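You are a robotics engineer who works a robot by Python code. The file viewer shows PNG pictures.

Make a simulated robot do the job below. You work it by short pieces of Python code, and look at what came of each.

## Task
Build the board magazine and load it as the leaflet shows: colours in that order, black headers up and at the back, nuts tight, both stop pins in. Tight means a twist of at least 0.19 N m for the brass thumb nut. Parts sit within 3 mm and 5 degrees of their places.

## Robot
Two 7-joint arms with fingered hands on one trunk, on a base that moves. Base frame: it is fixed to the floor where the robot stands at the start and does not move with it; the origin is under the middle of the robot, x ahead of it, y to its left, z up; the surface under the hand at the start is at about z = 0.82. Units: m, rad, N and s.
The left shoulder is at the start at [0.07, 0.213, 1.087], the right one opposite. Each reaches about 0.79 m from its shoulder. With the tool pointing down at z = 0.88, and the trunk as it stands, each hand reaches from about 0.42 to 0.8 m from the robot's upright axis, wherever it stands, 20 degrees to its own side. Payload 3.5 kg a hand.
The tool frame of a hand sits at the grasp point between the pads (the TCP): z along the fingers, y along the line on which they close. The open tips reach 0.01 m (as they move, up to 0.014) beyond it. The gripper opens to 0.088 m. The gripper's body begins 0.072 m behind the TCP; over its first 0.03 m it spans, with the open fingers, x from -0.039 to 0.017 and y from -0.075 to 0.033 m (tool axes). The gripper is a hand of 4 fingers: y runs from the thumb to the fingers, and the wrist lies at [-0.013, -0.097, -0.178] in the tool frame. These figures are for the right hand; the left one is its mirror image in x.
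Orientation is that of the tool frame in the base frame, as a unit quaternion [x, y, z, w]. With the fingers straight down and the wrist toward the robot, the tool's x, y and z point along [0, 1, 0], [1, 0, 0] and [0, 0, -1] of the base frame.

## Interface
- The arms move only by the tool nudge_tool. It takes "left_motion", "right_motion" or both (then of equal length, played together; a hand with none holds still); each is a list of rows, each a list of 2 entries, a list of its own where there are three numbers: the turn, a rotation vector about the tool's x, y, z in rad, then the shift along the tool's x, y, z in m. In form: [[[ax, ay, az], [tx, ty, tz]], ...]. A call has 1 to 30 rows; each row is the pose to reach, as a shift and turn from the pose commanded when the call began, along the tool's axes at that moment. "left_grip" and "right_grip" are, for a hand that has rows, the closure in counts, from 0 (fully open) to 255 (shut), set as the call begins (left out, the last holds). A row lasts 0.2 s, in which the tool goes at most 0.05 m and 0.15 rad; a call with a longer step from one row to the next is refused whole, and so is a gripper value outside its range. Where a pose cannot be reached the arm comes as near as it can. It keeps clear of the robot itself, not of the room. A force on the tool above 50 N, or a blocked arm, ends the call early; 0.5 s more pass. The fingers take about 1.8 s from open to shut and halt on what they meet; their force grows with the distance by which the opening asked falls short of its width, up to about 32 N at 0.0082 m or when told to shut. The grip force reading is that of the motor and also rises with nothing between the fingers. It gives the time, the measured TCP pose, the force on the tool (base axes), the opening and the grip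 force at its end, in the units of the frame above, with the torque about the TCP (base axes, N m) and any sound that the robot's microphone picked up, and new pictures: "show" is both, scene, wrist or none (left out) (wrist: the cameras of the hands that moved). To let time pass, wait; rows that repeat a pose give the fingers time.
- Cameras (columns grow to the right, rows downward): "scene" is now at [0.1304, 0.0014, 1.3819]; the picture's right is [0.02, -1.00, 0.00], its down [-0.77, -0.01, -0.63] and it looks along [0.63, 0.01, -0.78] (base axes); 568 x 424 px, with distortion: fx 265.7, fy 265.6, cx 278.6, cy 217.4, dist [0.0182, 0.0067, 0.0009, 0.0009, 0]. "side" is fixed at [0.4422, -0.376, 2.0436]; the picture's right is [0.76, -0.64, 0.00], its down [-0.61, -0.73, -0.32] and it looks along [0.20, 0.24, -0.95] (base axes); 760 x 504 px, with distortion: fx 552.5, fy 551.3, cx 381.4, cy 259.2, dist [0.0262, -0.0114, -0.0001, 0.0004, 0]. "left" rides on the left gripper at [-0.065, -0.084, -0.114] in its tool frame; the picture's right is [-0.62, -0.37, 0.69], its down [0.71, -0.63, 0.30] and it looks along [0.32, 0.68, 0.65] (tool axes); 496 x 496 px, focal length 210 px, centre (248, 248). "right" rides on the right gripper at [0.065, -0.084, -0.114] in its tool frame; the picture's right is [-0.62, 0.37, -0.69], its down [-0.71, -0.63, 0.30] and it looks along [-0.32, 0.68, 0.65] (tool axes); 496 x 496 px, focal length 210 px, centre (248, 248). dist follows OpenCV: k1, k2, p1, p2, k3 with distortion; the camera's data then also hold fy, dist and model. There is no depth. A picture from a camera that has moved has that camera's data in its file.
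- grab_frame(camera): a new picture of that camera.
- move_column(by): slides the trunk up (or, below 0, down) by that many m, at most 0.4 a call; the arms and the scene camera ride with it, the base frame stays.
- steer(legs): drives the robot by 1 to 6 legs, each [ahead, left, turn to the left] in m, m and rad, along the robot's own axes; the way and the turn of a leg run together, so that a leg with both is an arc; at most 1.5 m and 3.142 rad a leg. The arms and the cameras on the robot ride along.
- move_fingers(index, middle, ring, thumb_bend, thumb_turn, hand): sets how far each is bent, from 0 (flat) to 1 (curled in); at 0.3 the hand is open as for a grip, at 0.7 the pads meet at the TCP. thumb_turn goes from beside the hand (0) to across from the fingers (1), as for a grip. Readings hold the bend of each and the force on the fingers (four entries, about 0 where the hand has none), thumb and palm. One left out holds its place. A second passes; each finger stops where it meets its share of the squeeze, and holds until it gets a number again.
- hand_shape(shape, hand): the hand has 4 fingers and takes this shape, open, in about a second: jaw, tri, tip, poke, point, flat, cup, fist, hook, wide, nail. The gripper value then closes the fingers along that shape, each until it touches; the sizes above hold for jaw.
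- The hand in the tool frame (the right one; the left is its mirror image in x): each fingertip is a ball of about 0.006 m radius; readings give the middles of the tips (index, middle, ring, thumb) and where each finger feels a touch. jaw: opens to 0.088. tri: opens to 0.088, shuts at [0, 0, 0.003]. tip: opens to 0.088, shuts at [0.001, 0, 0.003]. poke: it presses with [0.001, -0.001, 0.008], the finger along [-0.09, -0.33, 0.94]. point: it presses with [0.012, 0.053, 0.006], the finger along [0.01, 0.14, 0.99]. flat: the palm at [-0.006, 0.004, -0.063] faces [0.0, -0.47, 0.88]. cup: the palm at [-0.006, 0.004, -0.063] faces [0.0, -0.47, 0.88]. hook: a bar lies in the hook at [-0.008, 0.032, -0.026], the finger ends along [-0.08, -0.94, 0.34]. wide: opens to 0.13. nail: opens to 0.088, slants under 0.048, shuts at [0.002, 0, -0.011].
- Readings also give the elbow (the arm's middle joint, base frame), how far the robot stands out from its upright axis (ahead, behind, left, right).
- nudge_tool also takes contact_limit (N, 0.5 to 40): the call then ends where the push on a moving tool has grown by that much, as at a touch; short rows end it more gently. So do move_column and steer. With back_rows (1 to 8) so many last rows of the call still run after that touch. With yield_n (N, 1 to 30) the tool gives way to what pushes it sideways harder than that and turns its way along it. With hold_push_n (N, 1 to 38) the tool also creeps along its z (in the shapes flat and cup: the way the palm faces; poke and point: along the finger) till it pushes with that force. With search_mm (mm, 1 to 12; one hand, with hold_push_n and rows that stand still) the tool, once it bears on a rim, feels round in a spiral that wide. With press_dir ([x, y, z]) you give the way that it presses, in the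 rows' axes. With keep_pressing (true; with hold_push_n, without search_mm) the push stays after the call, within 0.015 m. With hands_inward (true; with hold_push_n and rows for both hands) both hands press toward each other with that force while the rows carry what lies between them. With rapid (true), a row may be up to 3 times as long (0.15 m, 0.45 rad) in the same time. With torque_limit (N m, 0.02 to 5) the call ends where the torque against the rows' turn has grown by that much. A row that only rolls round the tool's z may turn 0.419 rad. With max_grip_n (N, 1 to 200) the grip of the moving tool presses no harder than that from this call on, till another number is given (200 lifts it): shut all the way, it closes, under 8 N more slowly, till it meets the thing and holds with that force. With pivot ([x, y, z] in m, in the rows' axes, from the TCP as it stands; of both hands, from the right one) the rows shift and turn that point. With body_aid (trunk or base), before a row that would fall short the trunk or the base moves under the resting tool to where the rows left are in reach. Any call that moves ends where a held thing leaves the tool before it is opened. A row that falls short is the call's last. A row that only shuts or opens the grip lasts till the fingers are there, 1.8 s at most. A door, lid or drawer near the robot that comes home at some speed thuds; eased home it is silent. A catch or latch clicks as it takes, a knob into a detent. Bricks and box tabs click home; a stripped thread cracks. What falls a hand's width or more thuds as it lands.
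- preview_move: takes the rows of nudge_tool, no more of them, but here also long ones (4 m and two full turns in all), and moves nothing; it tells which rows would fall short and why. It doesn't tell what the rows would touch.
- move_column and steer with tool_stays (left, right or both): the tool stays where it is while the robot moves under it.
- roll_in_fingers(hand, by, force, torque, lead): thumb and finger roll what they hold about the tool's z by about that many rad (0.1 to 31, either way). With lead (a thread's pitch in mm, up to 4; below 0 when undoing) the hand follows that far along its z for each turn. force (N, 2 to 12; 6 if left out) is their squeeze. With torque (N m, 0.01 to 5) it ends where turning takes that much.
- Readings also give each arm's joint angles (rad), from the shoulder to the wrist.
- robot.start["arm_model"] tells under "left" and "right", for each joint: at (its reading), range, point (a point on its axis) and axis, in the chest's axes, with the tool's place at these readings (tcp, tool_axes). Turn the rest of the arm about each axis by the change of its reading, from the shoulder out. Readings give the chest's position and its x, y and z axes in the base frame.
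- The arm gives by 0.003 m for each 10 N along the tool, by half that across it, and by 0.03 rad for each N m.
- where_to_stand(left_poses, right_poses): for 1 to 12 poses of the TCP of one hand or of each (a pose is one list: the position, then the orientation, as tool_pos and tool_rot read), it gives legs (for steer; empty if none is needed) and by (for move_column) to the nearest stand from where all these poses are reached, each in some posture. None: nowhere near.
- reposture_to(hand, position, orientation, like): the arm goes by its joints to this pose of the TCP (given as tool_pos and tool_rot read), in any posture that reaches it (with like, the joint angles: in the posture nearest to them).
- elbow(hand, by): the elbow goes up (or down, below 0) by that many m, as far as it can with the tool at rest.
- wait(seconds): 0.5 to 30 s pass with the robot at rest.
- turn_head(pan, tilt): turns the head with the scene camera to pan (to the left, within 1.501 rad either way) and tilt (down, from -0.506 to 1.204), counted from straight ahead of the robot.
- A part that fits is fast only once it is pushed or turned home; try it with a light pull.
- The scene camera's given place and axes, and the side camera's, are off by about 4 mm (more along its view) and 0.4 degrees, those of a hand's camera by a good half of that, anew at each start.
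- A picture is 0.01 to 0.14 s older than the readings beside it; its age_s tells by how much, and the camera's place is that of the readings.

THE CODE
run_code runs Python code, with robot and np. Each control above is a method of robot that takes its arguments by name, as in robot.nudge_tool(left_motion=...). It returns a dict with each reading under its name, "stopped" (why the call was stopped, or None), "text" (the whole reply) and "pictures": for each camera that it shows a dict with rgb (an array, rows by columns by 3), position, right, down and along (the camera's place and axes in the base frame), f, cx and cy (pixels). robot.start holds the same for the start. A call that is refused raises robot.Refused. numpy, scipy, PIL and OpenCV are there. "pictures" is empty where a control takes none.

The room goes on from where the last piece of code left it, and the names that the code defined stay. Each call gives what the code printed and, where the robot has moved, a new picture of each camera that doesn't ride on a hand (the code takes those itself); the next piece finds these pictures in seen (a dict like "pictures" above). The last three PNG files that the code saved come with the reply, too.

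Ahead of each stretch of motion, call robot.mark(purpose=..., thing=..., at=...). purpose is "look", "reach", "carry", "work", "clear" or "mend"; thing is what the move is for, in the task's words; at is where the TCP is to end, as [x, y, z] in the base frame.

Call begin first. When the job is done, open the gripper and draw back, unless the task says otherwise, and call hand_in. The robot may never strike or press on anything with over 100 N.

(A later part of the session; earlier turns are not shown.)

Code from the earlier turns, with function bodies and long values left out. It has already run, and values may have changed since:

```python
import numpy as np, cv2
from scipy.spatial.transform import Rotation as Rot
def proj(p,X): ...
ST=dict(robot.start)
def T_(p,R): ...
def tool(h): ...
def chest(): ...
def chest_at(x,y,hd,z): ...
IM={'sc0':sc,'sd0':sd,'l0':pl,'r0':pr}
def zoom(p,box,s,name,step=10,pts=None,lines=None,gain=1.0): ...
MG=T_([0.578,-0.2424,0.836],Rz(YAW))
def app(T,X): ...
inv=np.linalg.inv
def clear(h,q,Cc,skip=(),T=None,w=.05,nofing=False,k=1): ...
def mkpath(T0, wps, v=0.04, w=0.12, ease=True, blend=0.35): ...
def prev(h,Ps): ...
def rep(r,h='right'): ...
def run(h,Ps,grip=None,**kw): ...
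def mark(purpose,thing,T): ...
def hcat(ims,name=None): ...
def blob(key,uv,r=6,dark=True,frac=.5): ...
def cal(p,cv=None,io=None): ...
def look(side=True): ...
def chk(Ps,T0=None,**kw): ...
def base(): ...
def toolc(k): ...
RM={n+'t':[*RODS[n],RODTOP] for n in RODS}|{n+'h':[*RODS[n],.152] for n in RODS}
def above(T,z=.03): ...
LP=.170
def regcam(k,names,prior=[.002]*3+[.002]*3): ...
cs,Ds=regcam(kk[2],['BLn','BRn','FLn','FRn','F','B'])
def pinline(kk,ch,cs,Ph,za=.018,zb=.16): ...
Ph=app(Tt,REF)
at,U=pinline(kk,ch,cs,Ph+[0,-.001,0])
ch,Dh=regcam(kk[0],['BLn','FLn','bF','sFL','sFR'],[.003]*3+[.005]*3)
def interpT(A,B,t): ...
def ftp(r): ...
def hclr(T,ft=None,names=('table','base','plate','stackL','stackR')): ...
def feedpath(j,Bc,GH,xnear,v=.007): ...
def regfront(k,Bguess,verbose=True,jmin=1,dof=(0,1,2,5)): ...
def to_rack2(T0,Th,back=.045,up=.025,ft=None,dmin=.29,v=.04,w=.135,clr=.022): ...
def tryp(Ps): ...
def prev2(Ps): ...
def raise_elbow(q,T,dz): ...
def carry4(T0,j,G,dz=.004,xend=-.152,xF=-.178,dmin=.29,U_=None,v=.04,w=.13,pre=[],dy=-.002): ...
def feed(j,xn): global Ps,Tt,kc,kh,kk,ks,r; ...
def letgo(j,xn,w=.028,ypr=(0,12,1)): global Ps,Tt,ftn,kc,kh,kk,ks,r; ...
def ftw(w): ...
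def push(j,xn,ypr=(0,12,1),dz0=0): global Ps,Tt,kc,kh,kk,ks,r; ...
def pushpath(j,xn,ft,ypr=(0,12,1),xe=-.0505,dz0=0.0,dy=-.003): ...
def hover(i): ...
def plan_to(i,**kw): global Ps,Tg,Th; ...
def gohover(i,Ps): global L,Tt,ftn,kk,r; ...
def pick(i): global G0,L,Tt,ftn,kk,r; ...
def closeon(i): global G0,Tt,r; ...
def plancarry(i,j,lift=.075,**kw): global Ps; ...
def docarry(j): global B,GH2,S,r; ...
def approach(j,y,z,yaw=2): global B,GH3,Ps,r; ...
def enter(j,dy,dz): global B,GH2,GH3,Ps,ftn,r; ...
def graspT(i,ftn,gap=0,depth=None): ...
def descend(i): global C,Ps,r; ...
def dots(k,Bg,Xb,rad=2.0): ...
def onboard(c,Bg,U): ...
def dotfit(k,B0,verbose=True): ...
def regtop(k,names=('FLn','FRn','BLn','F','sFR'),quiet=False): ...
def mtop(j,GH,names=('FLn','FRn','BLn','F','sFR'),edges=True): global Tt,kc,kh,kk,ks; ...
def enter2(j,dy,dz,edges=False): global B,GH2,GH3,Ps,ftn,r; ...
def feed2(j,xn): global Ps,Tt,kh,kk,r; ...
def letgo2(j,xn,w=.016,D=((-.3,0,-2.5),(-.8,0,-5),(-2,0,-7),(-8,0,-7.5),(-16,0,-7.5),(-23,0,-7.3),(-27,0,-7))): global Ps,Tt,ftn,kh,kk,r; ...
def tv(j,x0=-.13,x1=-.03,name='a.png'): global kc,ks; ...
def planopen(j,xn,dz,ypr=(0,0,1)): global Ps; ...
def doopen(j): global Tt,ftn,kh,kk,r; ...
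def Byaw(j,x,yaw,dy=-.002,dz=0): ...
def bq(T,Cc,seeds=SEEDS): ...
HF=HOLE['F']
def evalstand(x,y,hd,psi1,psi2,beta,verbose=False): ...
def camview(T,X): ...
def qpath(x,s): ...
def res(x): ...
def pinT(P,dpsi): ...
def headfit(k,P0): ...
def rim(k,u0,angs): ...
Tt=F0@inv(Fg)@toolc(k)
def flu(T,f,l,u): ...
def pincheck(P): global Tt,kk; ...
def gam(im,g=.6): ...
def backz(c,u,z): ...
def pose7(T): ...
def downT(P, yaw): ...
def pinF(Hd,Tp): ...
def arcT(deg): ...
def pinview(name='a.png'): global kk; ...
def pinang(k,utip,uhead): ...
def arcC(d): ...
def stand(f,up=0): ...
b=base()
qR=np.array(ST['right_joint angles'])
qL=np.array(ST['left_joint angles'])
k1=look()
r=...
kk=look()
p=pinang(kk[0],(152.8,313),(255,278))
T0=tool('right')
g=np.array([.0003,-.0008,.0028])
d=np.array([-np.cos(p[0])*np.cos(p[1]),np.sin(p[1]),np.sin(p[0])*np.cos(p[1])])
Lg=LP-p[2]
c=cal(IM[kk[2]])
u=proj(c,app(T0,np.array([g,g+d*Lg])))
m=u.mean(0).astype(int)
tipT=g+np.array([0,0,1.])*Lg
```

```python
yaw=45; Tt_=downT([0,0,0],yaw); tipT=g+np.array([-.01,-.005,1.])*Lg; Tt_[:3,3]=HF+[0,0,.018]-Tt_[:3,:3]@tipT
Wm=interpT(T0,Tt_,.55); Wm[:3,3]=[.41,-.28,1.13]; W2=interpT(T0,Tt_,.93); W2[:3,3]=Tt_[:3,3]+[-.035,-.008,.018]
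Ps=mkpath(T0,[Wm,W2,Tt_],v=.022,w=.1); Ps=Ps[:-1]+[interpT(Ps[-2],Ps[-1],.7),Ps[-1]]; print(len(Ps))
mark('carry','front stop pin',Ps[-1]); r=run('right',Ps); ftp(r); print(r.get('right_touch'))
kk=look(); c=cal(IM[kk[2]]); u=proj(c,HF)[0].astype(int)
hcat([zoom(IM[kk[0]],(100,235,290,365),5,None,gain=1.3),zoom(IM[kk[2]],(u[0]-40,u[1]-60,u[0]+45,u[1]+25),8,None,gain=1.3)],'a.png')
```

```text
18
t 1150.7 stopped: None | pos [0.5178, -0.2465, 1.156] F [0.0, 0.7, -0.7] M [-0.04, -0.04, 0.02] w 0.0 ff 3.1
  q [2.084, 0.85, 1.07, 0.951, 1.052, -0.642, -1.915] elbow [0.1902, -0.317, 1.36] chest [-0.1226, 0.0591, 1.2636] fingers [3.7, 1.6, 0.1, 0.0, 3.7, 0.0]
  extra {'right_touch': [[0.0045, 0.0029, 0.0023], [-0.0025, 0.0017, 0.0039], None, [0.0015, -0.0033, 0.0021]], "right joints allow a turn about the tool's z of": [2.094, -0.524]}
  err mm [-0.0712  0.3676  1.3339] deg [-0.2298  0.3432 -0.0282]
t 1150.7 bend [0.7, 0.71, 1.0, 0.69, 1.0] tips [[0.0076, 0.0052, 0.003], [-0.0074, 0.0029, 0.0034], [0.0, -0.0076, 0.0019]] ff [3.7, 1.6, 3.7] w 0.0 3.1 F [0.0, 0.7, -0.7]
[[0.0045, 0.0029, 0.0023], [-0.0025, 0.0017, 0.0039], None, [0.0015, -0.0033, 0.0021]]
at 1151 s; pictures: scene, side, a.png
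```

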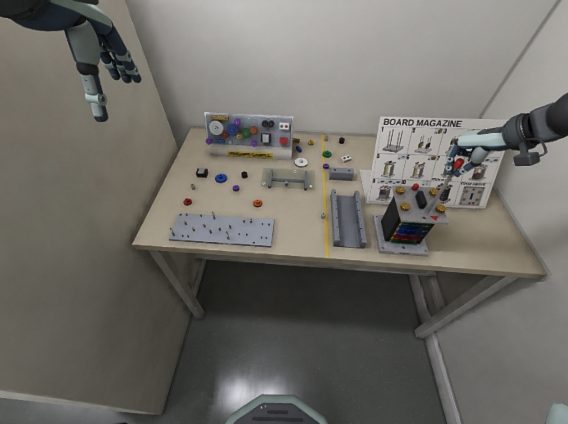

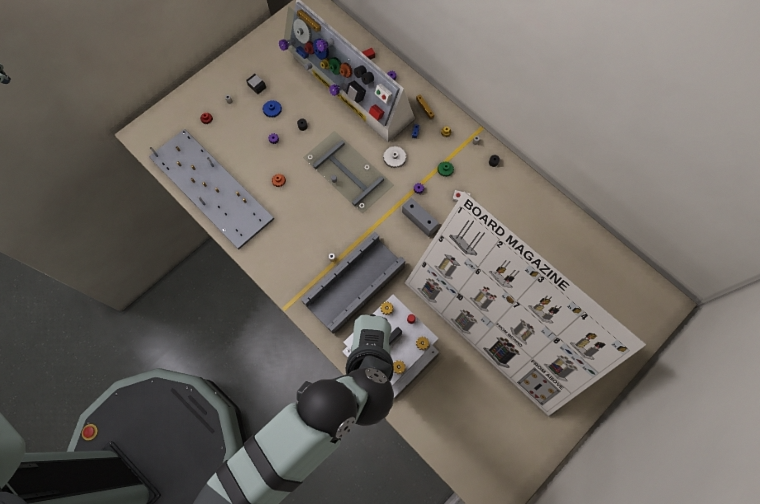

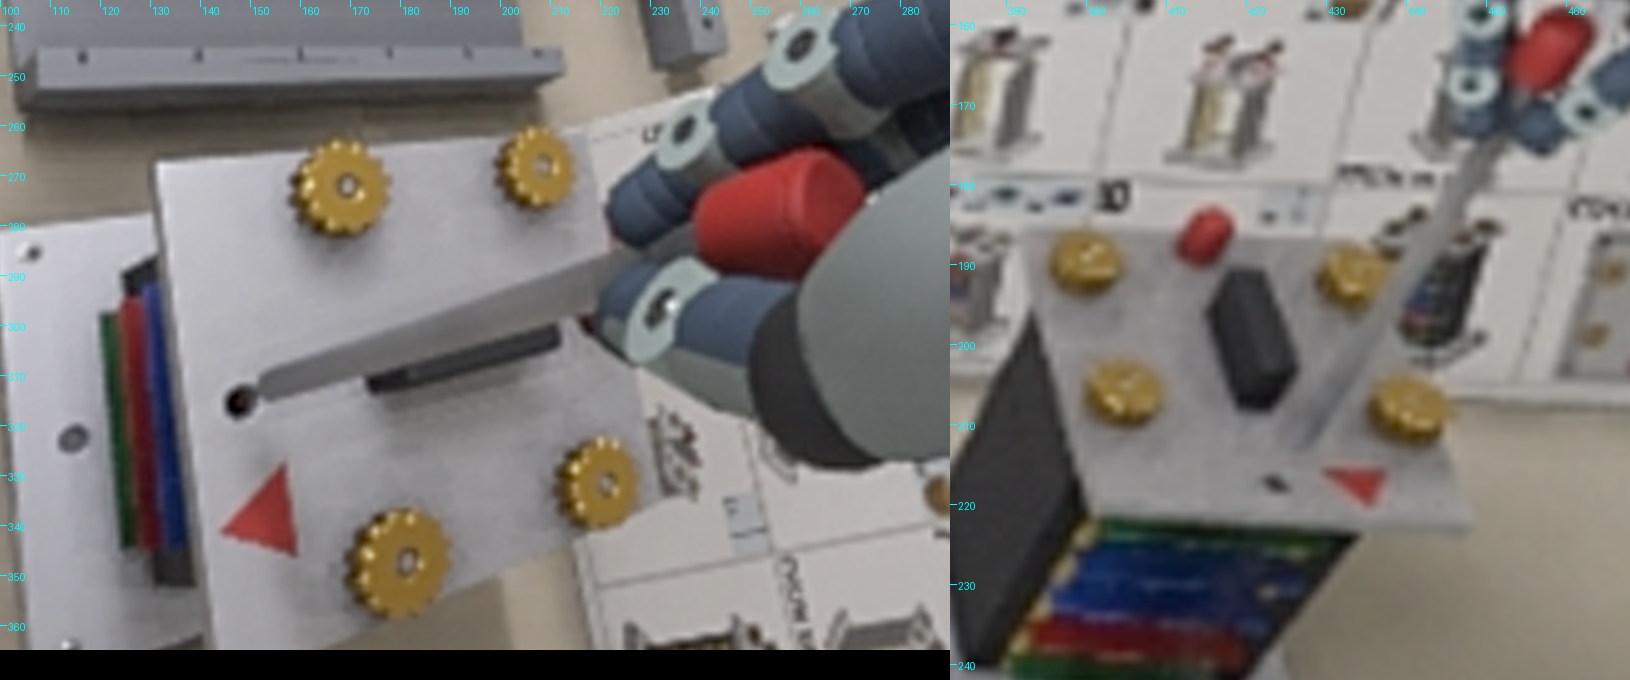

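```python
def pinmeas2(za=.022,zb=.138,hn=('BLn','BRn','FLn','FRn','F','bF'),sn=('BLn','FLn','FRn','F','sFL'),new=True):
    global kk,ch,cs,Tt,Ph,at,U
    if new: kk=look()
    ch,Dh=regcam(kk[0],list(hn),[.002]*3+[.004]*3); cs,Ds=regcam(kk[2],list(sn))
    Tt=Dh@toolc(kk[0]); Ph=app(Tt,g); at,U=pinline(kk,ch,cs,Ph,za=za,zb=zb)
    for z in(Ph[2],Ph[2]-Lg,HF[2],MG[2,3]): print('pin at z %.3f minus hole, mm'%z,((at(z)-HF)*1000).round(2))
    print('grip point minus hole',((Ph-HF)*1000).round(1))
    u=proj(cs,HF)[0].astype(int)
    hcat([zoom(IM[kk[0]],(100,250,260,360),6,None,lines=[U[kk[0]]],pts=proj(ch,np.array([HF,app(MG,RM['bF']).ravel(),at(Ph[2]-Lg)])),gain=1.3),zoom(IM[kk[2]],(u[0]-20,u[1]-60,u[0]+45,u[1]+15),9,None,lines=[U[kk[2]]],pts=proj(cs,np.array([HF,at(Ph[2]-Lg),at(Ph[2]+LP-Lg)])),gain=1.3)],'a.png')
pinmeas2()
```

```text
res px {'r294BLn': (0.2, -0.0), 'r294BRn': (0.1, -0.1), 'r294FLn': (0.1, 0.1), 'r294FRn': (0.1, -0.3), 'r294F': (-1.9, 0.3), 'r294bF': (0.0, 0.0)} sd [0.52 0.22 0.92 2.79 2.67 3.2 ]
pos mm [-0.9  -0.25 -1.05] rot deg [ 0.05  0.04 -0.13]
res px {'sc294BLn': (-0.0, 0.8), 'sc294FLn': (-0.2, 0.4), 'sc294FRn': (-0.3, 0.2), 'sc294F': (0.8, -2.8), 'sc294sFL': (0.4, -1.8)} sd [1.88 1.3  2.24 2.1  2.   2.02]
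pos mm [ 0.63  1.68 10.  ] rot deg [ 0.03  0.01 -0.02]
r294 line mad px 0.10
sc294 line mad px 0.10
pin at z 1.153 minus hole, mm [ -2.7    3.95 165.03]
pin at z 1.008 minus hole, mm [-2.79  0.8  19.4 ]
pin at z 0.988 minus hole, mm [-2.8   0.38  0.  ]
pin at z 0.836 minus hole, mm [  -2.9    -2.91 -152.  ]
grip point minus hole [ -0.6   2.8 165. ]
at 1151 s; pictures: a.png
```

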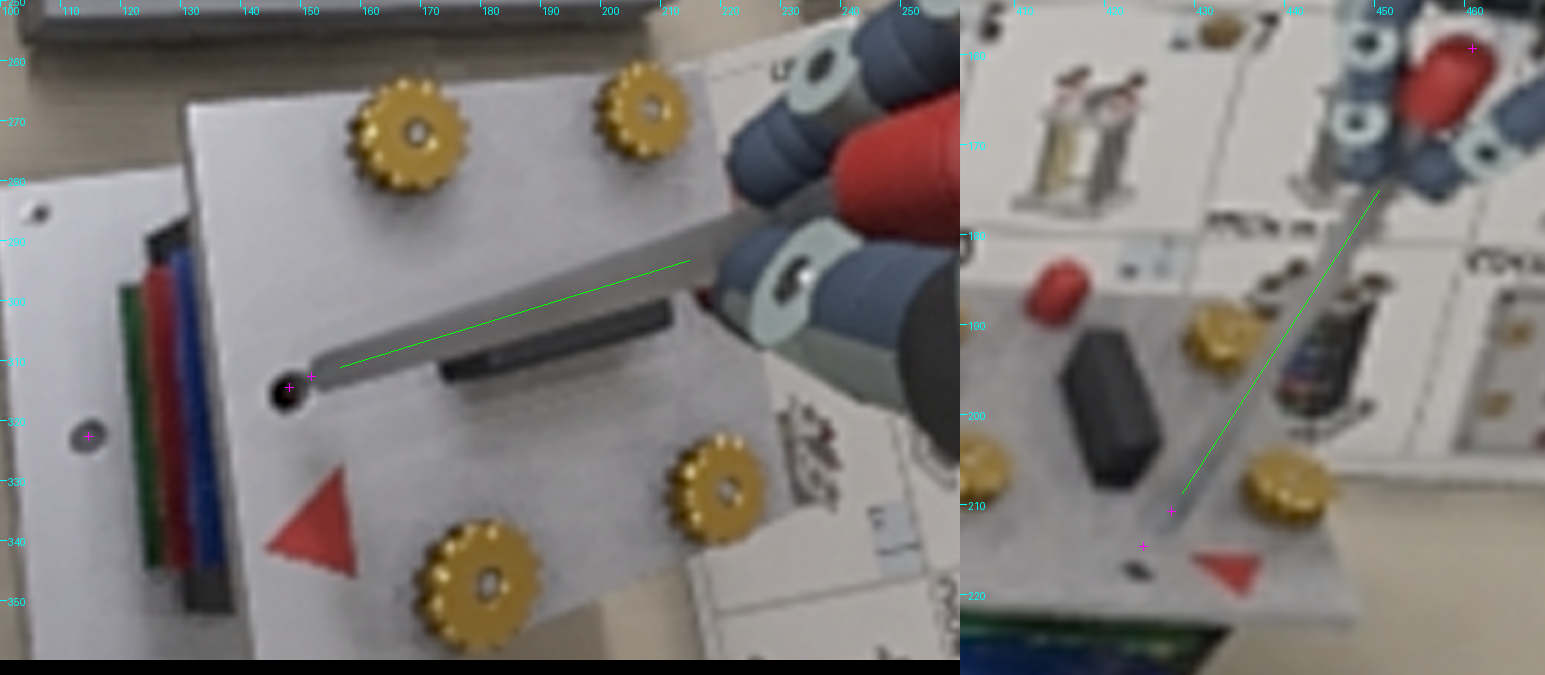

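```python
c=cal(IM[kk[2]]); print({n:proj(c,app(MG,RM[n]))[0].round(1).tolist() for n in('F','FLn','FRn','BLn','BRn','bF','sFL','sFR','T0','T1','T2')})
zoom(IM[kk[2]],(370,175,455,260),11,'b.png',pts=proj(c,np.array([app(MG,RM[n]).ravel() for n in('F','FLn','FRn','BLn','BRn','bF','sFL','sFR','T0','T1','T2')])),gain=1.3)
pinmeas2(hn=('BLn','BRn','FLn','FRn','bF'),sn=('F','sFL','sFR','bF'),new=False)
```

```text
{'F': [423.6, 217.2], 'FLn': [405.2, 204.9], 'FRn': [441.2, 207.0], 'BLn': [400.4, 188.7], 'BRn': [434.4, 190.5], 'bF': [403.1, 247.2], 'sFL': [382.5, 247.6], 'sFR': [425.3, 250.7], 'T0': [435.0, 220.5], 'T1': [428.6, 215.1], 'T2': [437.6, 215.7]}
res px {'r294BLn': (0.1, -0.0), 'r294BRn': (0.1, -0.0), 'r294FLn': (-0.1, 0.1), 'r294FRn': (0.0, -0.1), 'r294bF': (-0.0, 0.1)} sd [0.49 0.21 0.86 2.86 2.63 3.05]
pos mm [-1.26 -0.33 -0.65] rot deg [ 0.08 -0.03 -0.06]
res px {'sc294F': (-0.1, -0.3), 'sc294sFL': (0.1, -0.0), 'sc294sFR': (-0.0, 0.3), 'sc294bF': (0.0, 0.1)} sd [1.14 0.9  1.49 1.9  2.07 1.98]
pos mm [ 0.31 -0.11  0.01] rot deg [ 0.01 -0.03  0.01]
r294 line mad px 0.10
sc294 line mad px 0.10
pin at z 1.153 minus hole, mm [ -0.67   4.48 164.71]
pin at z 1.007 minus hole, mm [-0.75  1.22 19.07]
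pin at z 0.988 minus hole, mm [-0.76  0.79  0.  ]
pin at z 0.836 minus hole, mm [  -0.84   -2.6  -152.  ]
grip point minus hole [ -0.1   3.1 164.7]
at 1151 s; pictures: b.png, a.png
```

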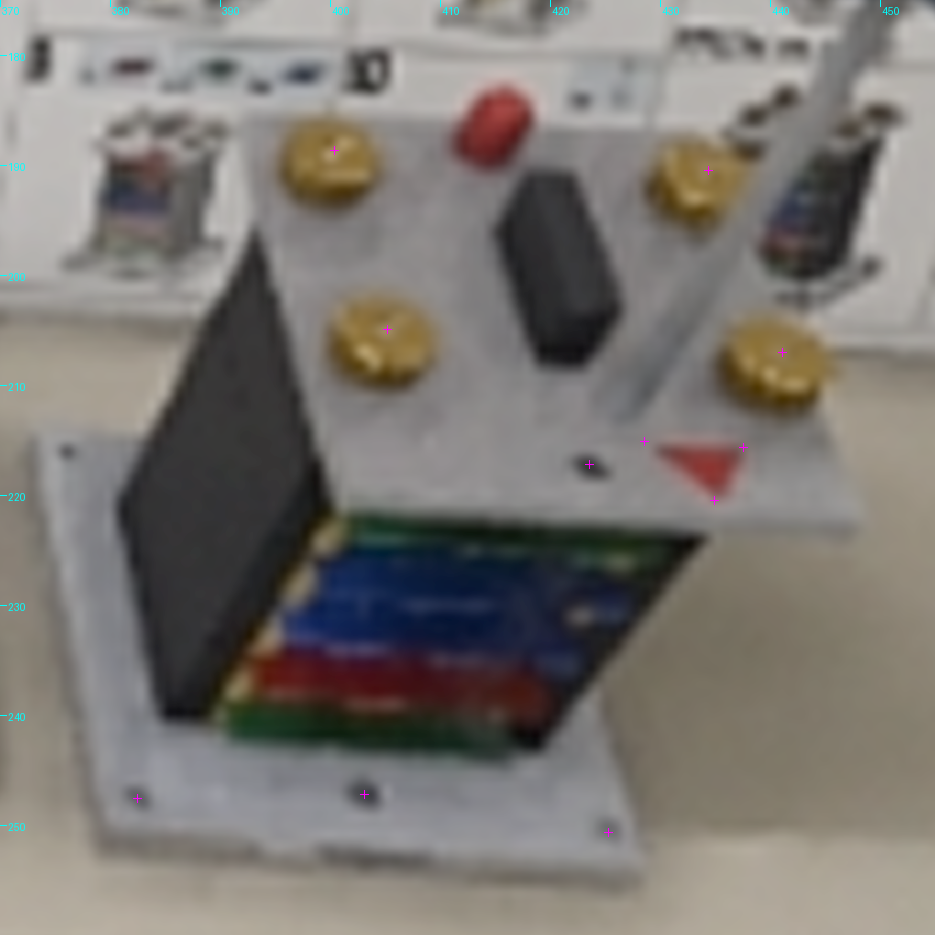

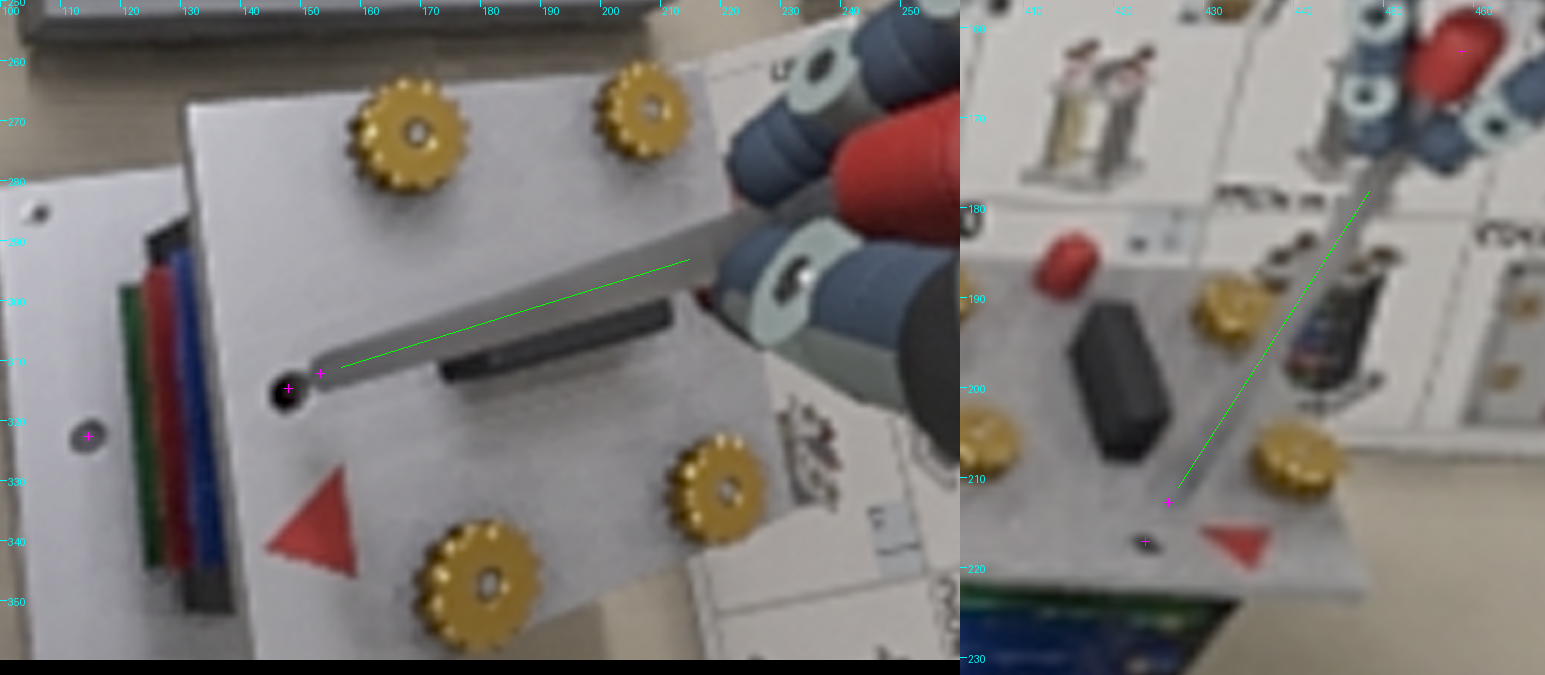

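```python
top,tip=at(Ph[2]),at(Ph[2]-Lg); a=(top-tip)/np.linalg.norm(top-tip); Rr=Rot.from_rotvec(np.cross(a,[0,0,1])).as_matrix()
HT=HF+[0,-.0004,0]
def ptar(z): return T_(HT+[0,0,z]+Rr@(Tt[:3,3]-tip),Rr@Tt[:3,:3])
C=tool('right')@inv(Tt); z0=tip[2]-HF[2]
W=[interpT(above(Tt,-.002),ptar(z0-.002),.45),ptar(z0-.006)]+[ptar(z/1000) for z in(8.5,5,2.5,.5,-1.5,-3.5,-6,-8)]
Ps=[C@T for T in W]; prev('right',Ps)
mark('work','front stop pin',Ps[-1]); r=run('right',Ps); ftp(r); print(r.get('right_touch'))
pinmeas2(zb=.125,hn=('BLn','BRn','FLn','FRn','bF'),sn=('sFL','sFR','bF'))
```

```text
every row is in reach
t 1153.0 stopped: None | pos [0.5174, -0.2521, 1.1284] F [-0.1, 0.8, 0.1] M [0.01, -0.03, 0.04] w 0.0 ff 3.9
  q [2.023, 0.895, 1.084, 0.977, 0.984, -0.637, -1.909] elbow [0.187, -0.3283, 1.3425] chest [-0.1225, 0.059, 1.2636] fingers [3.7, 1.6, 0.0, 0.0, 3.5, 0.0]
  extra {'right_touch': [[0.0055, 0.0029, 0.0035], [-0.0031, 0.0023, 0.0044], None, [0.0008, -0.0031, 0.0026]], "right joints allow a turn about the tool's z of": [2.094, -0.524]}
  err mm [-1.1703 -0.6617 -0.5438] deg [0.2099 0.0306 0.0975]
t 1153.0 bend [0.7, 0.71, 1.0, 0.69, 1.0] tips [[0.0076, 0.0052, 0.003], [-0.0074, 0.0029, 0.0034], [0.0, -0.0076, 0.0019]] ff [3.7, 1.6, 3.5] w 0.0 3.9 F [-0.1, 0.8, 0.1]
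[[0.0055, 0.0029, 0.0035], [-0.0031, 0.0023, 0.0044], None, [0.0008, -0.0031, 0.0026]]
res px {'r295BLn': (0.0, 0.0), 'r295BRn': (0.1, 0.0), 'r295FLn': (0.0, 0.1), 'r295FRn': (-0.1, -0.2), 'r295bF': (-0.1, 0.0)} sd [0.49 0.2  0.78 2.64 2.73 2.98]
pos mm [-1.62 -0.79 -0.54] rot deg [ 0.   -0.08  0.06]
res px {'sc295sFL': (0.1, -0.0), 'sc295sFR': (-0.1, 0.1), 'sc295bF': (0.0, -0.0)} sd [1.16 0.94 1.59 1.97 1.99 1.97]
pos mm [0.5  0.08 0.43] rot deg [-0.01 -0.    0.01]
r295 line mad px 0.05
sc295 line mad px 0.54
pin at z 1.126 minus hole, mm [  3.88  -1.09 137.37]
pin at z 0.980 minus hole, mm [-14.54  -3.48  -8.27]
pin at z 0.988 minus hole, mm [-13.49  -3.34   0.  ]
pin at z 0.836 minus hole, mm [ -32.72   -5.83 -152.  ]
grip point minus hole [ -0.4  -3.1 137.4]
at 1153 s; pictures: scene, side, a.png
```

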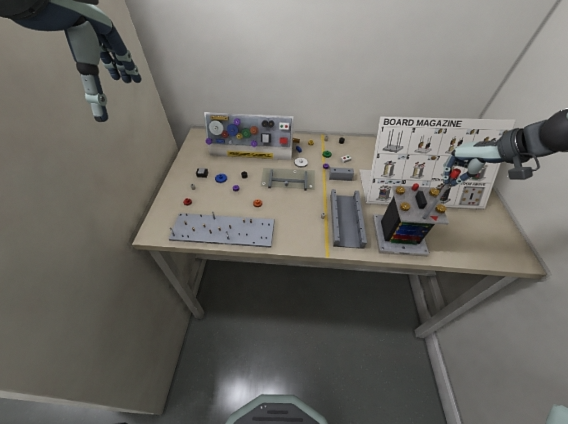

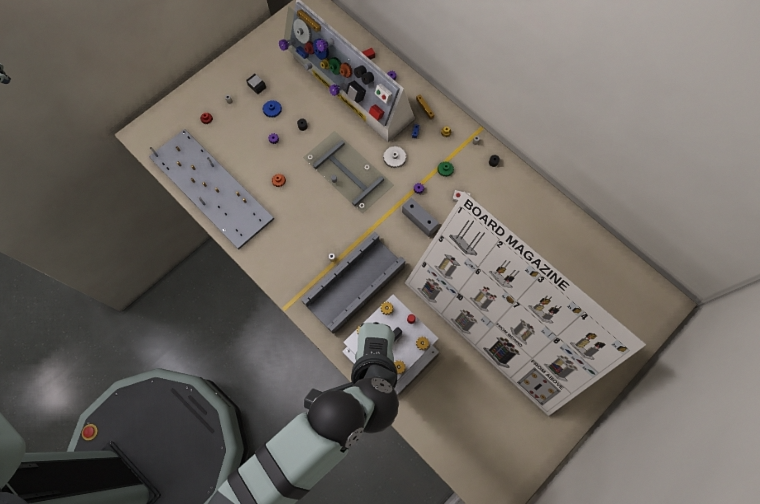

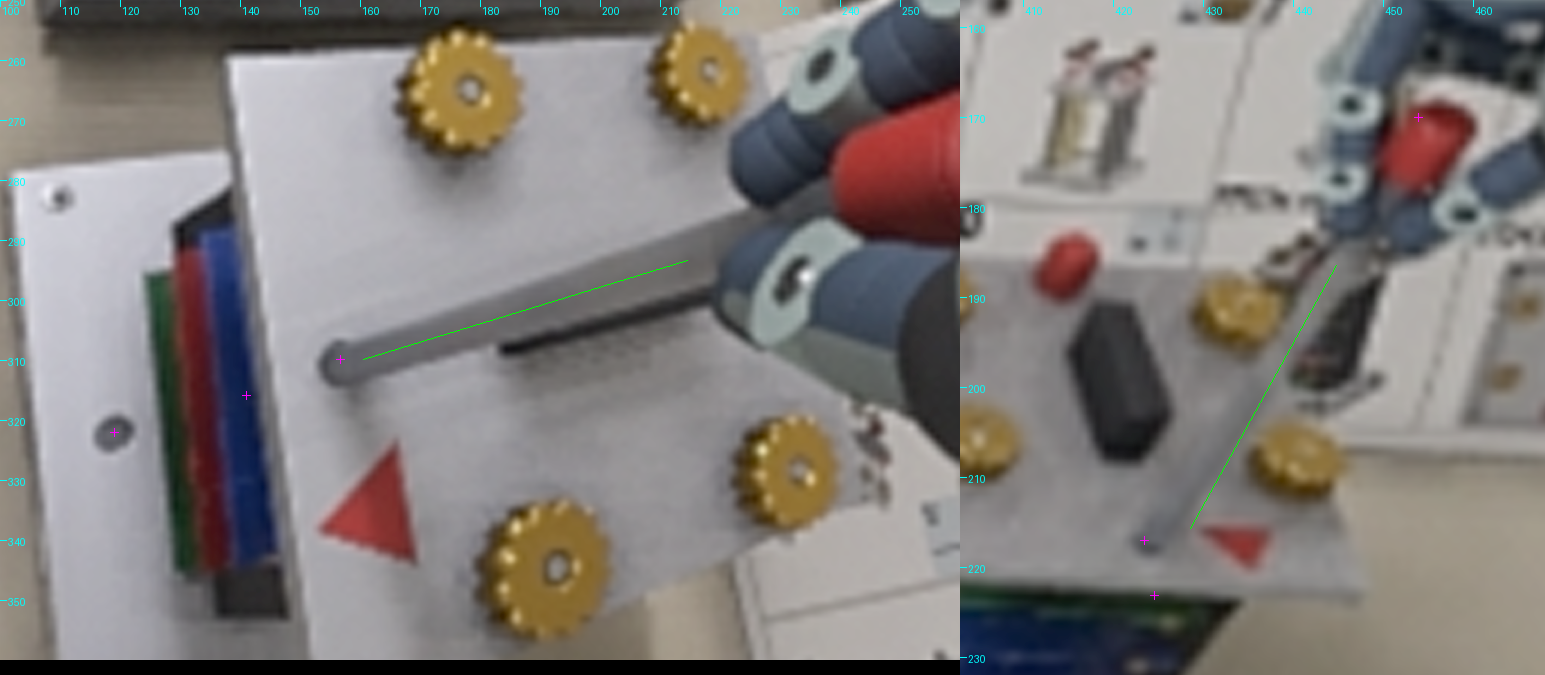

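```python
T0=tool('right')
Ps=[T_(T0[:3,3]+np.array([.6*f,.9*f,-z])/1000,T0[:3,:3]) for f,z in((.3,2.5),(.7,7),(1,13),(1,20),(1,28),(1,36),(1,44),(1,52),(1,60),(1,68),(1,75),(1,81),(1,85))]
mark('work','front stop pin',Ps[-1]); r=run('right',Ps); ftp(r); print(r.get('right_touch'))
def pinlow(hn=('BLn','FLn','FRn','sFL'),sn=('sFL','sFR','bF'),new=True):
    global kk,ch,cs,Tt,Ph
    if new: kk=look()
    ch,Dh=regcam(kk[0],list(hn),[.002]*3+[.004]*3); cs,Ds=regcam(kk[2],list(sn)); Tt=Dh@toolc(kk[0]); Ph=app(Tt,g); print('grip point minus hole',((Ph-HF)*1000).round(1))
    bF=app(MG,RM['bF']).ravel(); ln=np.array([bF,HF]); u=proj(cs,ln).mean(0).astype(int); uh=proj(ch,ln).mean(0).astype(int)
    hcat([zoom(IM[kk[0]],(uh[0]-65,uh[1]-50,uh[0]+75,uh[1]+45),7,None,pts=proj(ch,np.linspace(bF,HF,7)),gain=1.4),zoom(IM[kk[2]],(u[0]-22,u[1]-30,u[0]+28,u[1]+25),13,None,pts=proj(cs,np.linspace(bF,HF,7)),gain=1.5)],'a.png')
pinlow()
```

```text
t 1156.5 stopped: None | pos [0.5183, -0.2509, 1.0429] F [0.9, -0.8, 0.4] M [0.0, 0.01, 0.02] w 0.0 ff 4.3
  q [1.778, 0.951, 1.192, 1.03, 0.831, -0.529, -1.915] elbow [0.1908, -0.3396, 1.2974] chest [-0.1217, 0.0585, 1.2692] fingers [3.8, 1.6, 0.1, 0.1, 3.6, 0.0]
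  extra {'right_touch': [[0.0047, 0.0036, 0.0033], [-0.0026, 0.0014, 0.0043], None, [0.0012, -0.0025, 0.0023]], "right joints allow a turn about the tool's z of": [2.269, -0.524]}
  err mm [ 0.3  0.3 -0.5] deg [ 0. -0. -0.]
t 1156.5 bend [0.7, 0.71, 1.0, 0.69, 1.0] tips [[0.0076, 0.0052, 0.003], [-0.0074, 0.0029, 0.0034], [0.0, -0.0076, 0.0019]] ff [3.8, 1.6, 3.6] w 0.0 4.3 F [0.9, -0.8, 0.4]
[[0.0047, 0.0036, 0.0033], [-0.0026, 0.0014, 0.0043], None, [0.0012, -0.0025, 0.0023]]
res px {'r296BLn': (-0.2, 0.2), 'r296FLn': (0.2, -0.2), 'r296FRn': (-0.0, -0.0), 'r296sFL': (-0.1, 0.1)} sd [0.49 0.2  0.6  2.63 3.17 3.35]
pos mm [-0.69 -0.4   0.05] rot deg [ 0.09 -0.23  0.06]
res px {'sc296sFL': (0.0, -0.1), 'sc296sFR': (-0.0, -0.0), 'sc296bF': (0.0, 0.2)} sd [1.16 0.93 1.57 1.97 1.99 1.97]
pos mm [0.4  0.29 0.22] rot deg [-0. -0.  0.]
grip point minus hole [ 1.1 -1.5 51.2]
at 1157 s; pictures: scene, side, a.png
```

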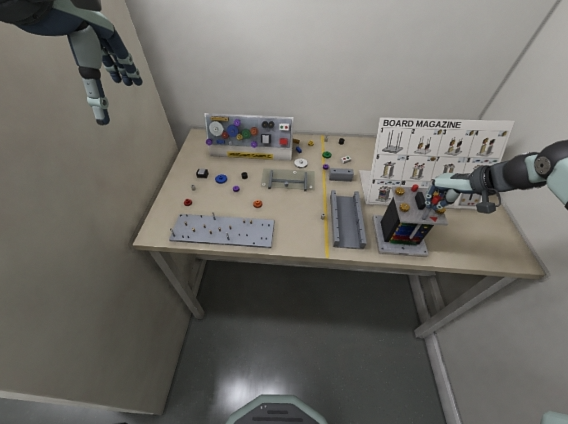

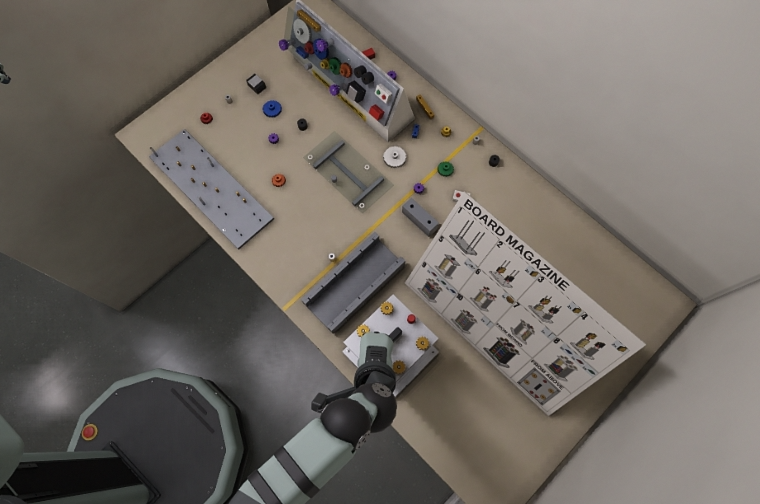

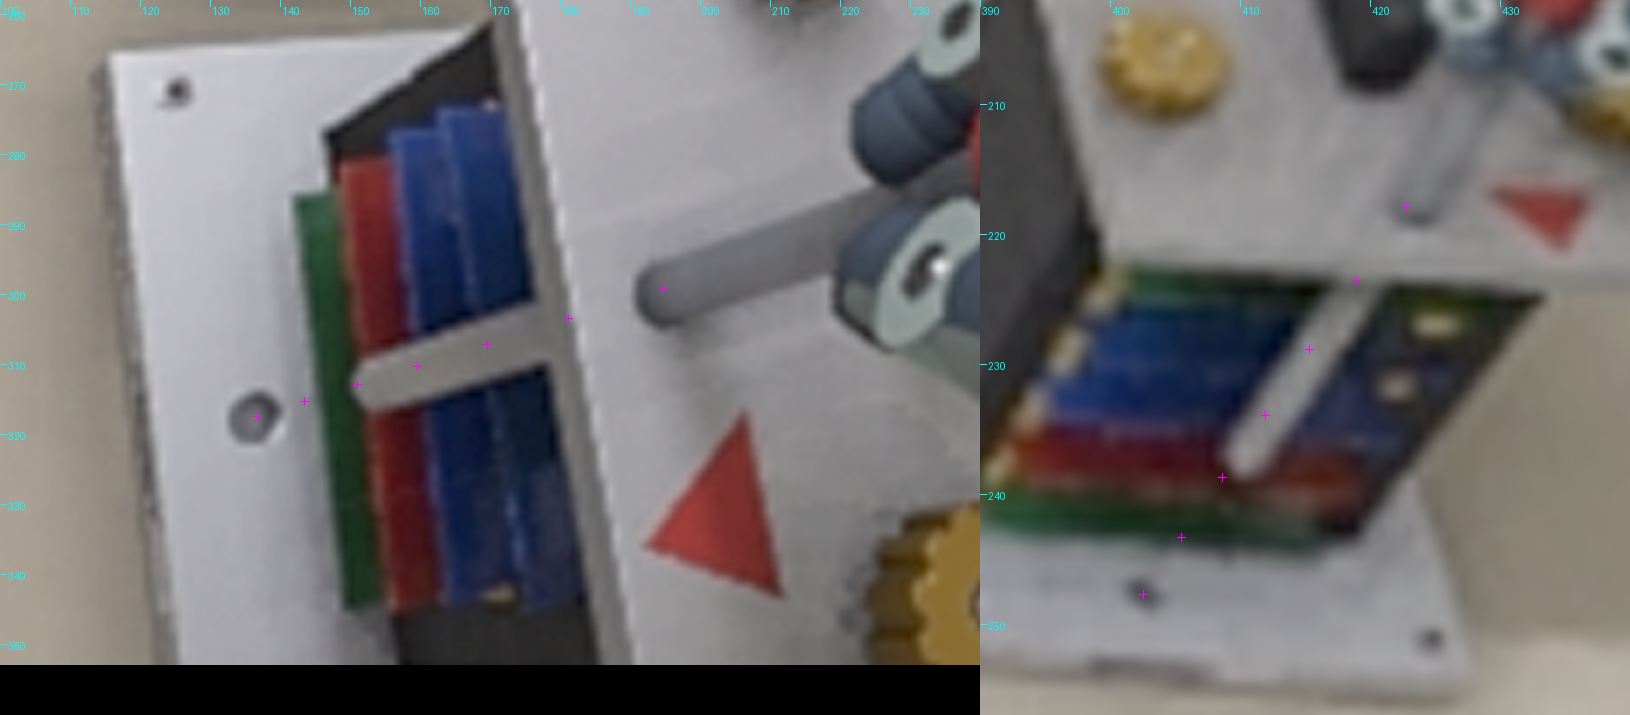

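```python
def lowline(za,zb):
    global at,U
    at,U=pinline(kk,ch,cs,HF,za=za,zb=zb)
    for z in(0,za,zb,.152): print('pin %3d mm under the top, minus hole:'%(z*1000),((at(HF[2]-z)-HF)*1000).round(2)[:2])
    for k,c in((kk[0],ch),(kk[2],cs)):
        u0,u1=U[k]; t=(u1-u0)/np.linalg.norm(u1-u0); N=np.array([-t[1],t[0]]); X=app(MG,RM['bF']).ravel(); ub=blob(k,proj(c,X)[0],max(2.5,c['f']*.009/np.linalg.norm(X-c['position'])))
        print(k,'base hole off the line: px %.2f mm %.2f'%((ub-u0)@N,(ub-u0)@N*((X-c['position'])@c['along'])/c['f']),'model',((proj(c,X)[0]-u0)@N).round(2),'N',N.round(2))
lowline(.04,.088)
```

```text
r296 line mad px 0.05
sc296 line mad px 0.00
pin   0 mm under the top, minus hole: [-0.83 -0.52]
pin  40 mm under the top, minus hole: [-0.88 -0.69]
pin  88 mm under the top, minus hole: [-0.95 -0.89]
pin 152 mm under the top, minus hole: [-1.03 -1.17]
r296 base hole off the line: px 0.84 mm 0.00 model 0.74 N [-0.3  -0.95]
sc296 base hole off the line: px 0.66 mm 0.00 model 0.52 N [-0.83 -0.56]
at 1157 s; pictures: none, as the robot has not moved
```

```python
pv_=at(HF[2]); want=np.array([HF[0]+.0002,HF[1]+.0001,MG[2,3]]); a0=at(MG[2,3])-pv_; a1=want-pv_; a0/=np.linalg.norm(a0); a1/=np.linalg.norm(a1); rv=np.cross(a0,a1); print(np.degrees(rv))
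def feedT(f,z):
    R=Rot.from_rotvec(rv*f).as_matrix(); return T_(pv_+R@(Tt[:3,3]-pv_)+R@a0*z/1000,R@Tt[:3,:3])
dz=(Ph[2]-HF[2])*1000-13.5
W=[feedT(f,z) for f,z in((.3,2),(.7,6),(1,11),(1,17),(1,23),(1,28),(1,dz-5),(1,dz-2),(1,dz))]; C=tool('right')@inv(Tt); Ps=[C@T for T in W]
NT=('plate','handle','nutFL','nutFR','rodFL','rodFR'); ftn=np.array(r['right_fingertips'])
print(hclr(W[-1],ftn,NT),hclr(W[-1],ftw(.022),NT),hclr(W[-1],ftw(.022),NT[1:]))
mark('work','front stop pin',Ps[-1]); r=run('right',Ps); ftp(r); print(r.get('right_touch'))
pinlow(hn=('FLn','sFL','sFR'),sn=('sFL','sFR')); lowline(.045,.122)
```

```text
[ 0.478  -0.4638  0.0014]
[(5.6, 'handle', 13), (6.6, 'plate', 10)] [(0.6, 'handle', 12), (6.1, 'plate', 20)] [(0.6, 'handle', 12), (11.1, 'nutFL', 2)]
t 1158.7 stopped: None | pos [0.5195, -0.2509, 1.0055] F [0.0, -0.2, -0.6] M [0.01, 0.03, 0.01] w 0.0 ff 3.9
  q [1.686, 0.955, 1.192, 1.026, 0.726, -0.517, -1.904] elbow [0.1922, -0.3408, 1.2813] chest [-0.1219, 0.0585, 1.2692] fingers [3.8, 1.5, 0.0, 0.1, 3.8, 0.1]
  extra {'right_touch': [[0.005, 0.0029, 0.0031], [-0.0026, 0.0021, 0.0028], None, [0.001, -0.0033, 0.0028]], "right joints allow a turn about the tool's z of": [2.269, -0.524]}
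  err mm [1.2001 0.1996 0.2635] deg [-0.3981  0.0559  0.0974]
t 1158.7 bend [0.7, 0.71, 1.0, 0.69, 1.0] tips [[0.0076, 0.0052, 0.003], [-0.0074, 0.0029, 0.0034], [0.0, -0.0076, 0.0019]] ff [3.8, 1.5, 3.8] w 0.0 3.9 F [0.0, -0.2, -0.6]
[[0.005, 0.0029, 0.0031], [-0.0026, 0.0021, 0.0028], None, [0.001, -0.0033, 0.0028]]
res px {'r297FLn': (0.1, -0.1), 'r297sFL': (-0.1, 0.4), 'r297sFR': (-0.1, -0.2)} sd [0.73 0.37 0.76 2.75 3.78 2.86]
pos mm [ 0.01 -0.82 -0.84] rot deg [ 0.03 -0.13 -0.03]
res px {'sc297sFL': (-0.0, -0.0), 'sc297sFR': (0.0, 0.1)} sd [1.17 0.97 1.57 1.97 1.99 1.97]
pos mm [0.36 0.14 0.11] rot deg [-0. -0.  0.]
grip point minus hole [ 0.8 -2.3 14.4]
r297 line mad px 0.00
sc297 line mad px 0.05
pin   0 mm under the top, minus hole: [-0.27 -0.66]
pin  45 mm under the top, minus hole: [-2.16 -0.47]
pin 122 mm under the top, minus hole: [-5.41 -0.14]
pin 152 mm under the top, minus hole: [-6.68 -0.01]
r297 base hole off the line: px -1.03 mm -0.00 model -0.77 N [-0.29 -0.96]
sc297 base hole off the line: px 1.38 mm 0.00 model 1.19 N [-0.84 -0.54]
at 1159 s; pictures: scene, side, a.png
```

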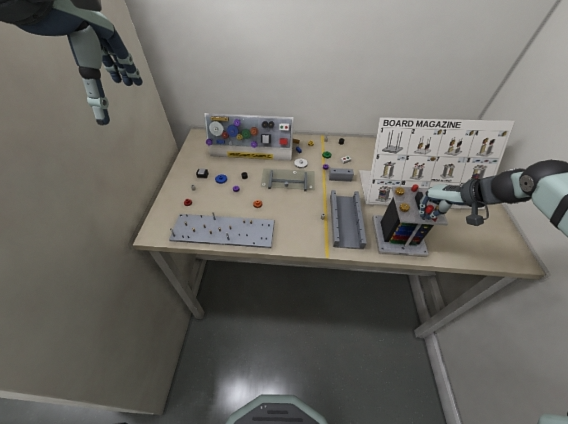

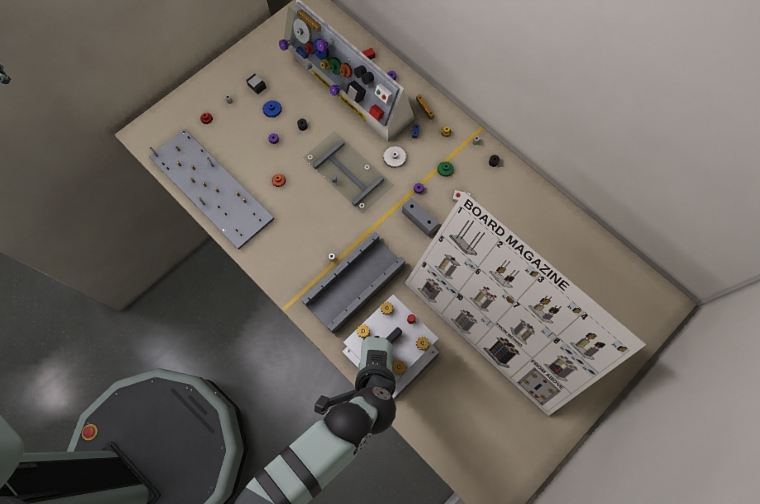

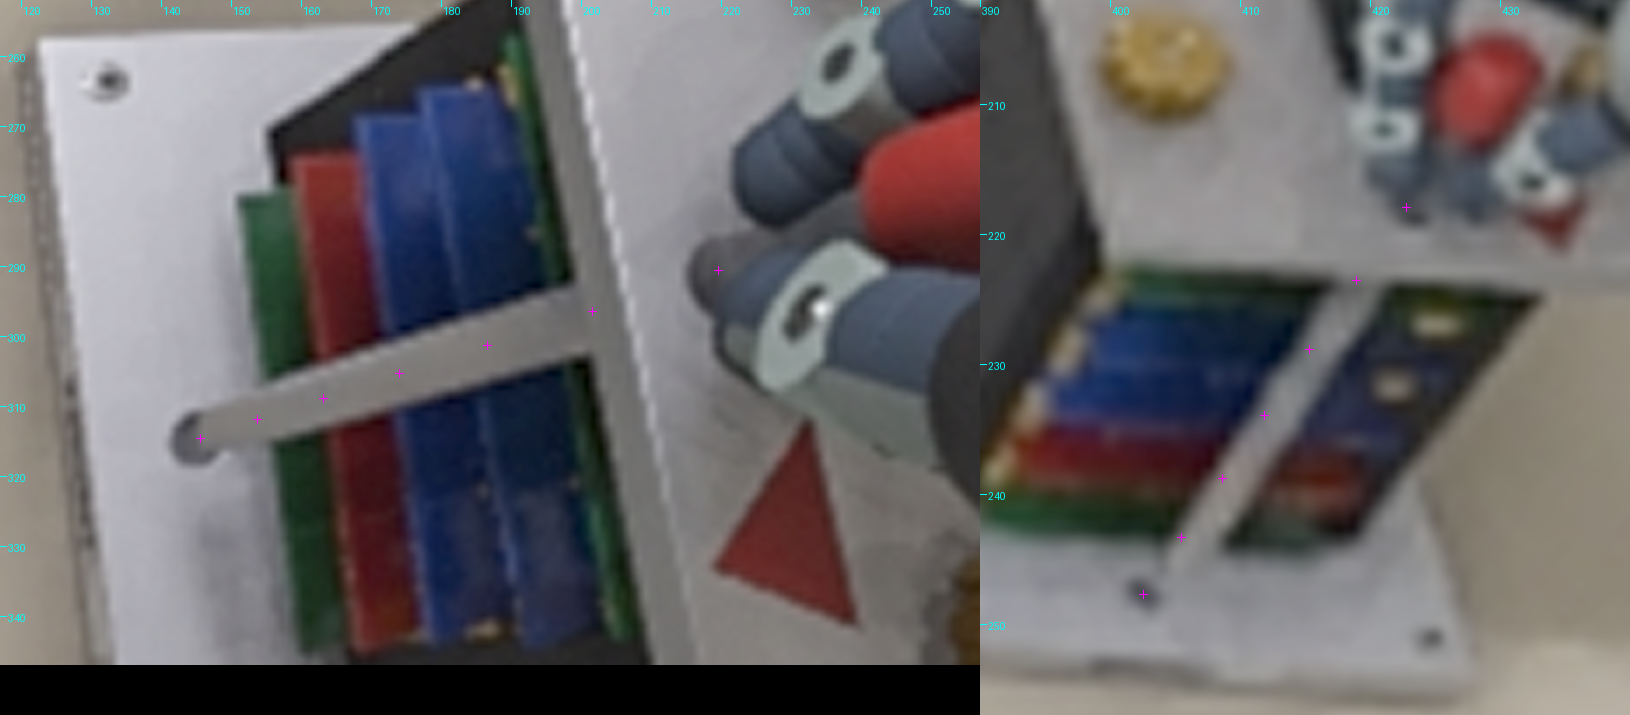

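```python
T0=tool('right'); pv_=HF+(T0[:3,3]-Tt[:3,3])
def nud(dx,dy,ry=0,rx=0,dz=0):
    R=Rot.from_rotvec(np.radians([rx,ry,0])).as_matrix(); return T_(T0[:3,3]+np.array([dx,dy,dz])/1000,R@T0[:3,:3])
Ps=[nud(-.5,0,-.3),nud(-1.1,0,-.6)]
mark('work','front stop pin',Ps[-1]); r=run('right',Ps); ftp(r)
pinlow(hn=('FLn','sFL','sFR'),sn=('sFL','sFR')); lowline(.045,.122)
```

```text
t 1159.5 stopped: None | pos [0.5189, -0.2515, 1.0058] F [-0.1, -0.1, -0.7] M [-0.05, 0.0, 0.02] w 0.0 ff 4.0
  q [1.684, 0.977, 1.201, 1.061, 0.712, -0.496, -1.901] elbow [0.1862, -0.3419, 1.2808] chest [-0.1217, 0.0585, 1.2692] fingers [3.6, 1.8, 0.1, 0.1, 3.6, 0.0]
  extra {'right_touch': [[0.0048, 0.0026, 0.0028], [-0.0034, 0.0019, 0.0031], None, [0.0012, -0.0027, 0.0023]], "right joints allow a turn about the tool's z of": [2.269, -0.524]}
  err mm [ 0.5 -0.6  0.3] deg [ 0.2241 -0.3571 -0.2217]
t 1159.5 bend [0.7, 0.71, 1.0, 0.69, 1.0] tips [[0.0076, 0.0052, 0.003], [-0.0074, 0.0029, 0.0034], [0.0, -0.0076, 0.0019]] ff [3.6, 1.8, 3.6] w 0.0 4.0 F [-0.1, -0.1, -0.7]
res px {'r298FLn': (0.1, -0.1), 'r298sFL': (-0.0, 0.4), 'r298sFR': (-0.1, -0.2)} sd [0.7  0.36 0.72 2.69 3.58 2.9 ]
pos mm [-0.5  -0.37 -0.17] rot deg [-0.03 -0.1   0.05]
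res px {'sc298sFL': (0.1, -0.0), 'sc298sFR': (-0.1, 0.0)} sd [1.16 1.   1.57 1.97 1.99 1.97]
pos mm [0.14 0.29 0.18] rot deg [-0. -0. -0.]
grip point minus hole [-0.6 -2.2 14.7]
r298 line mad px 0.00
sc298 line mad px 0.00
pin   0 mm under the top, minus hole: [-0.22 -0.52]
pin  45 mm under the top, minus hole: [-0.02 -0.45]
pin 122 mm under the top, minus hole: [ 0.33 -0.34]
pin 152 mm under the top, minus hole: [ 0.47 -0.3 ]
r298 base hole off the line: px 0.46 mm 0.00 model 0.3 N [-0.3  -0.95]
sc298 base hole off the line: px 0.27 mm 0.00 model -0.01 N [-0.82 -0.57]
at 1160 s; pictures: scene, side, a.png
```

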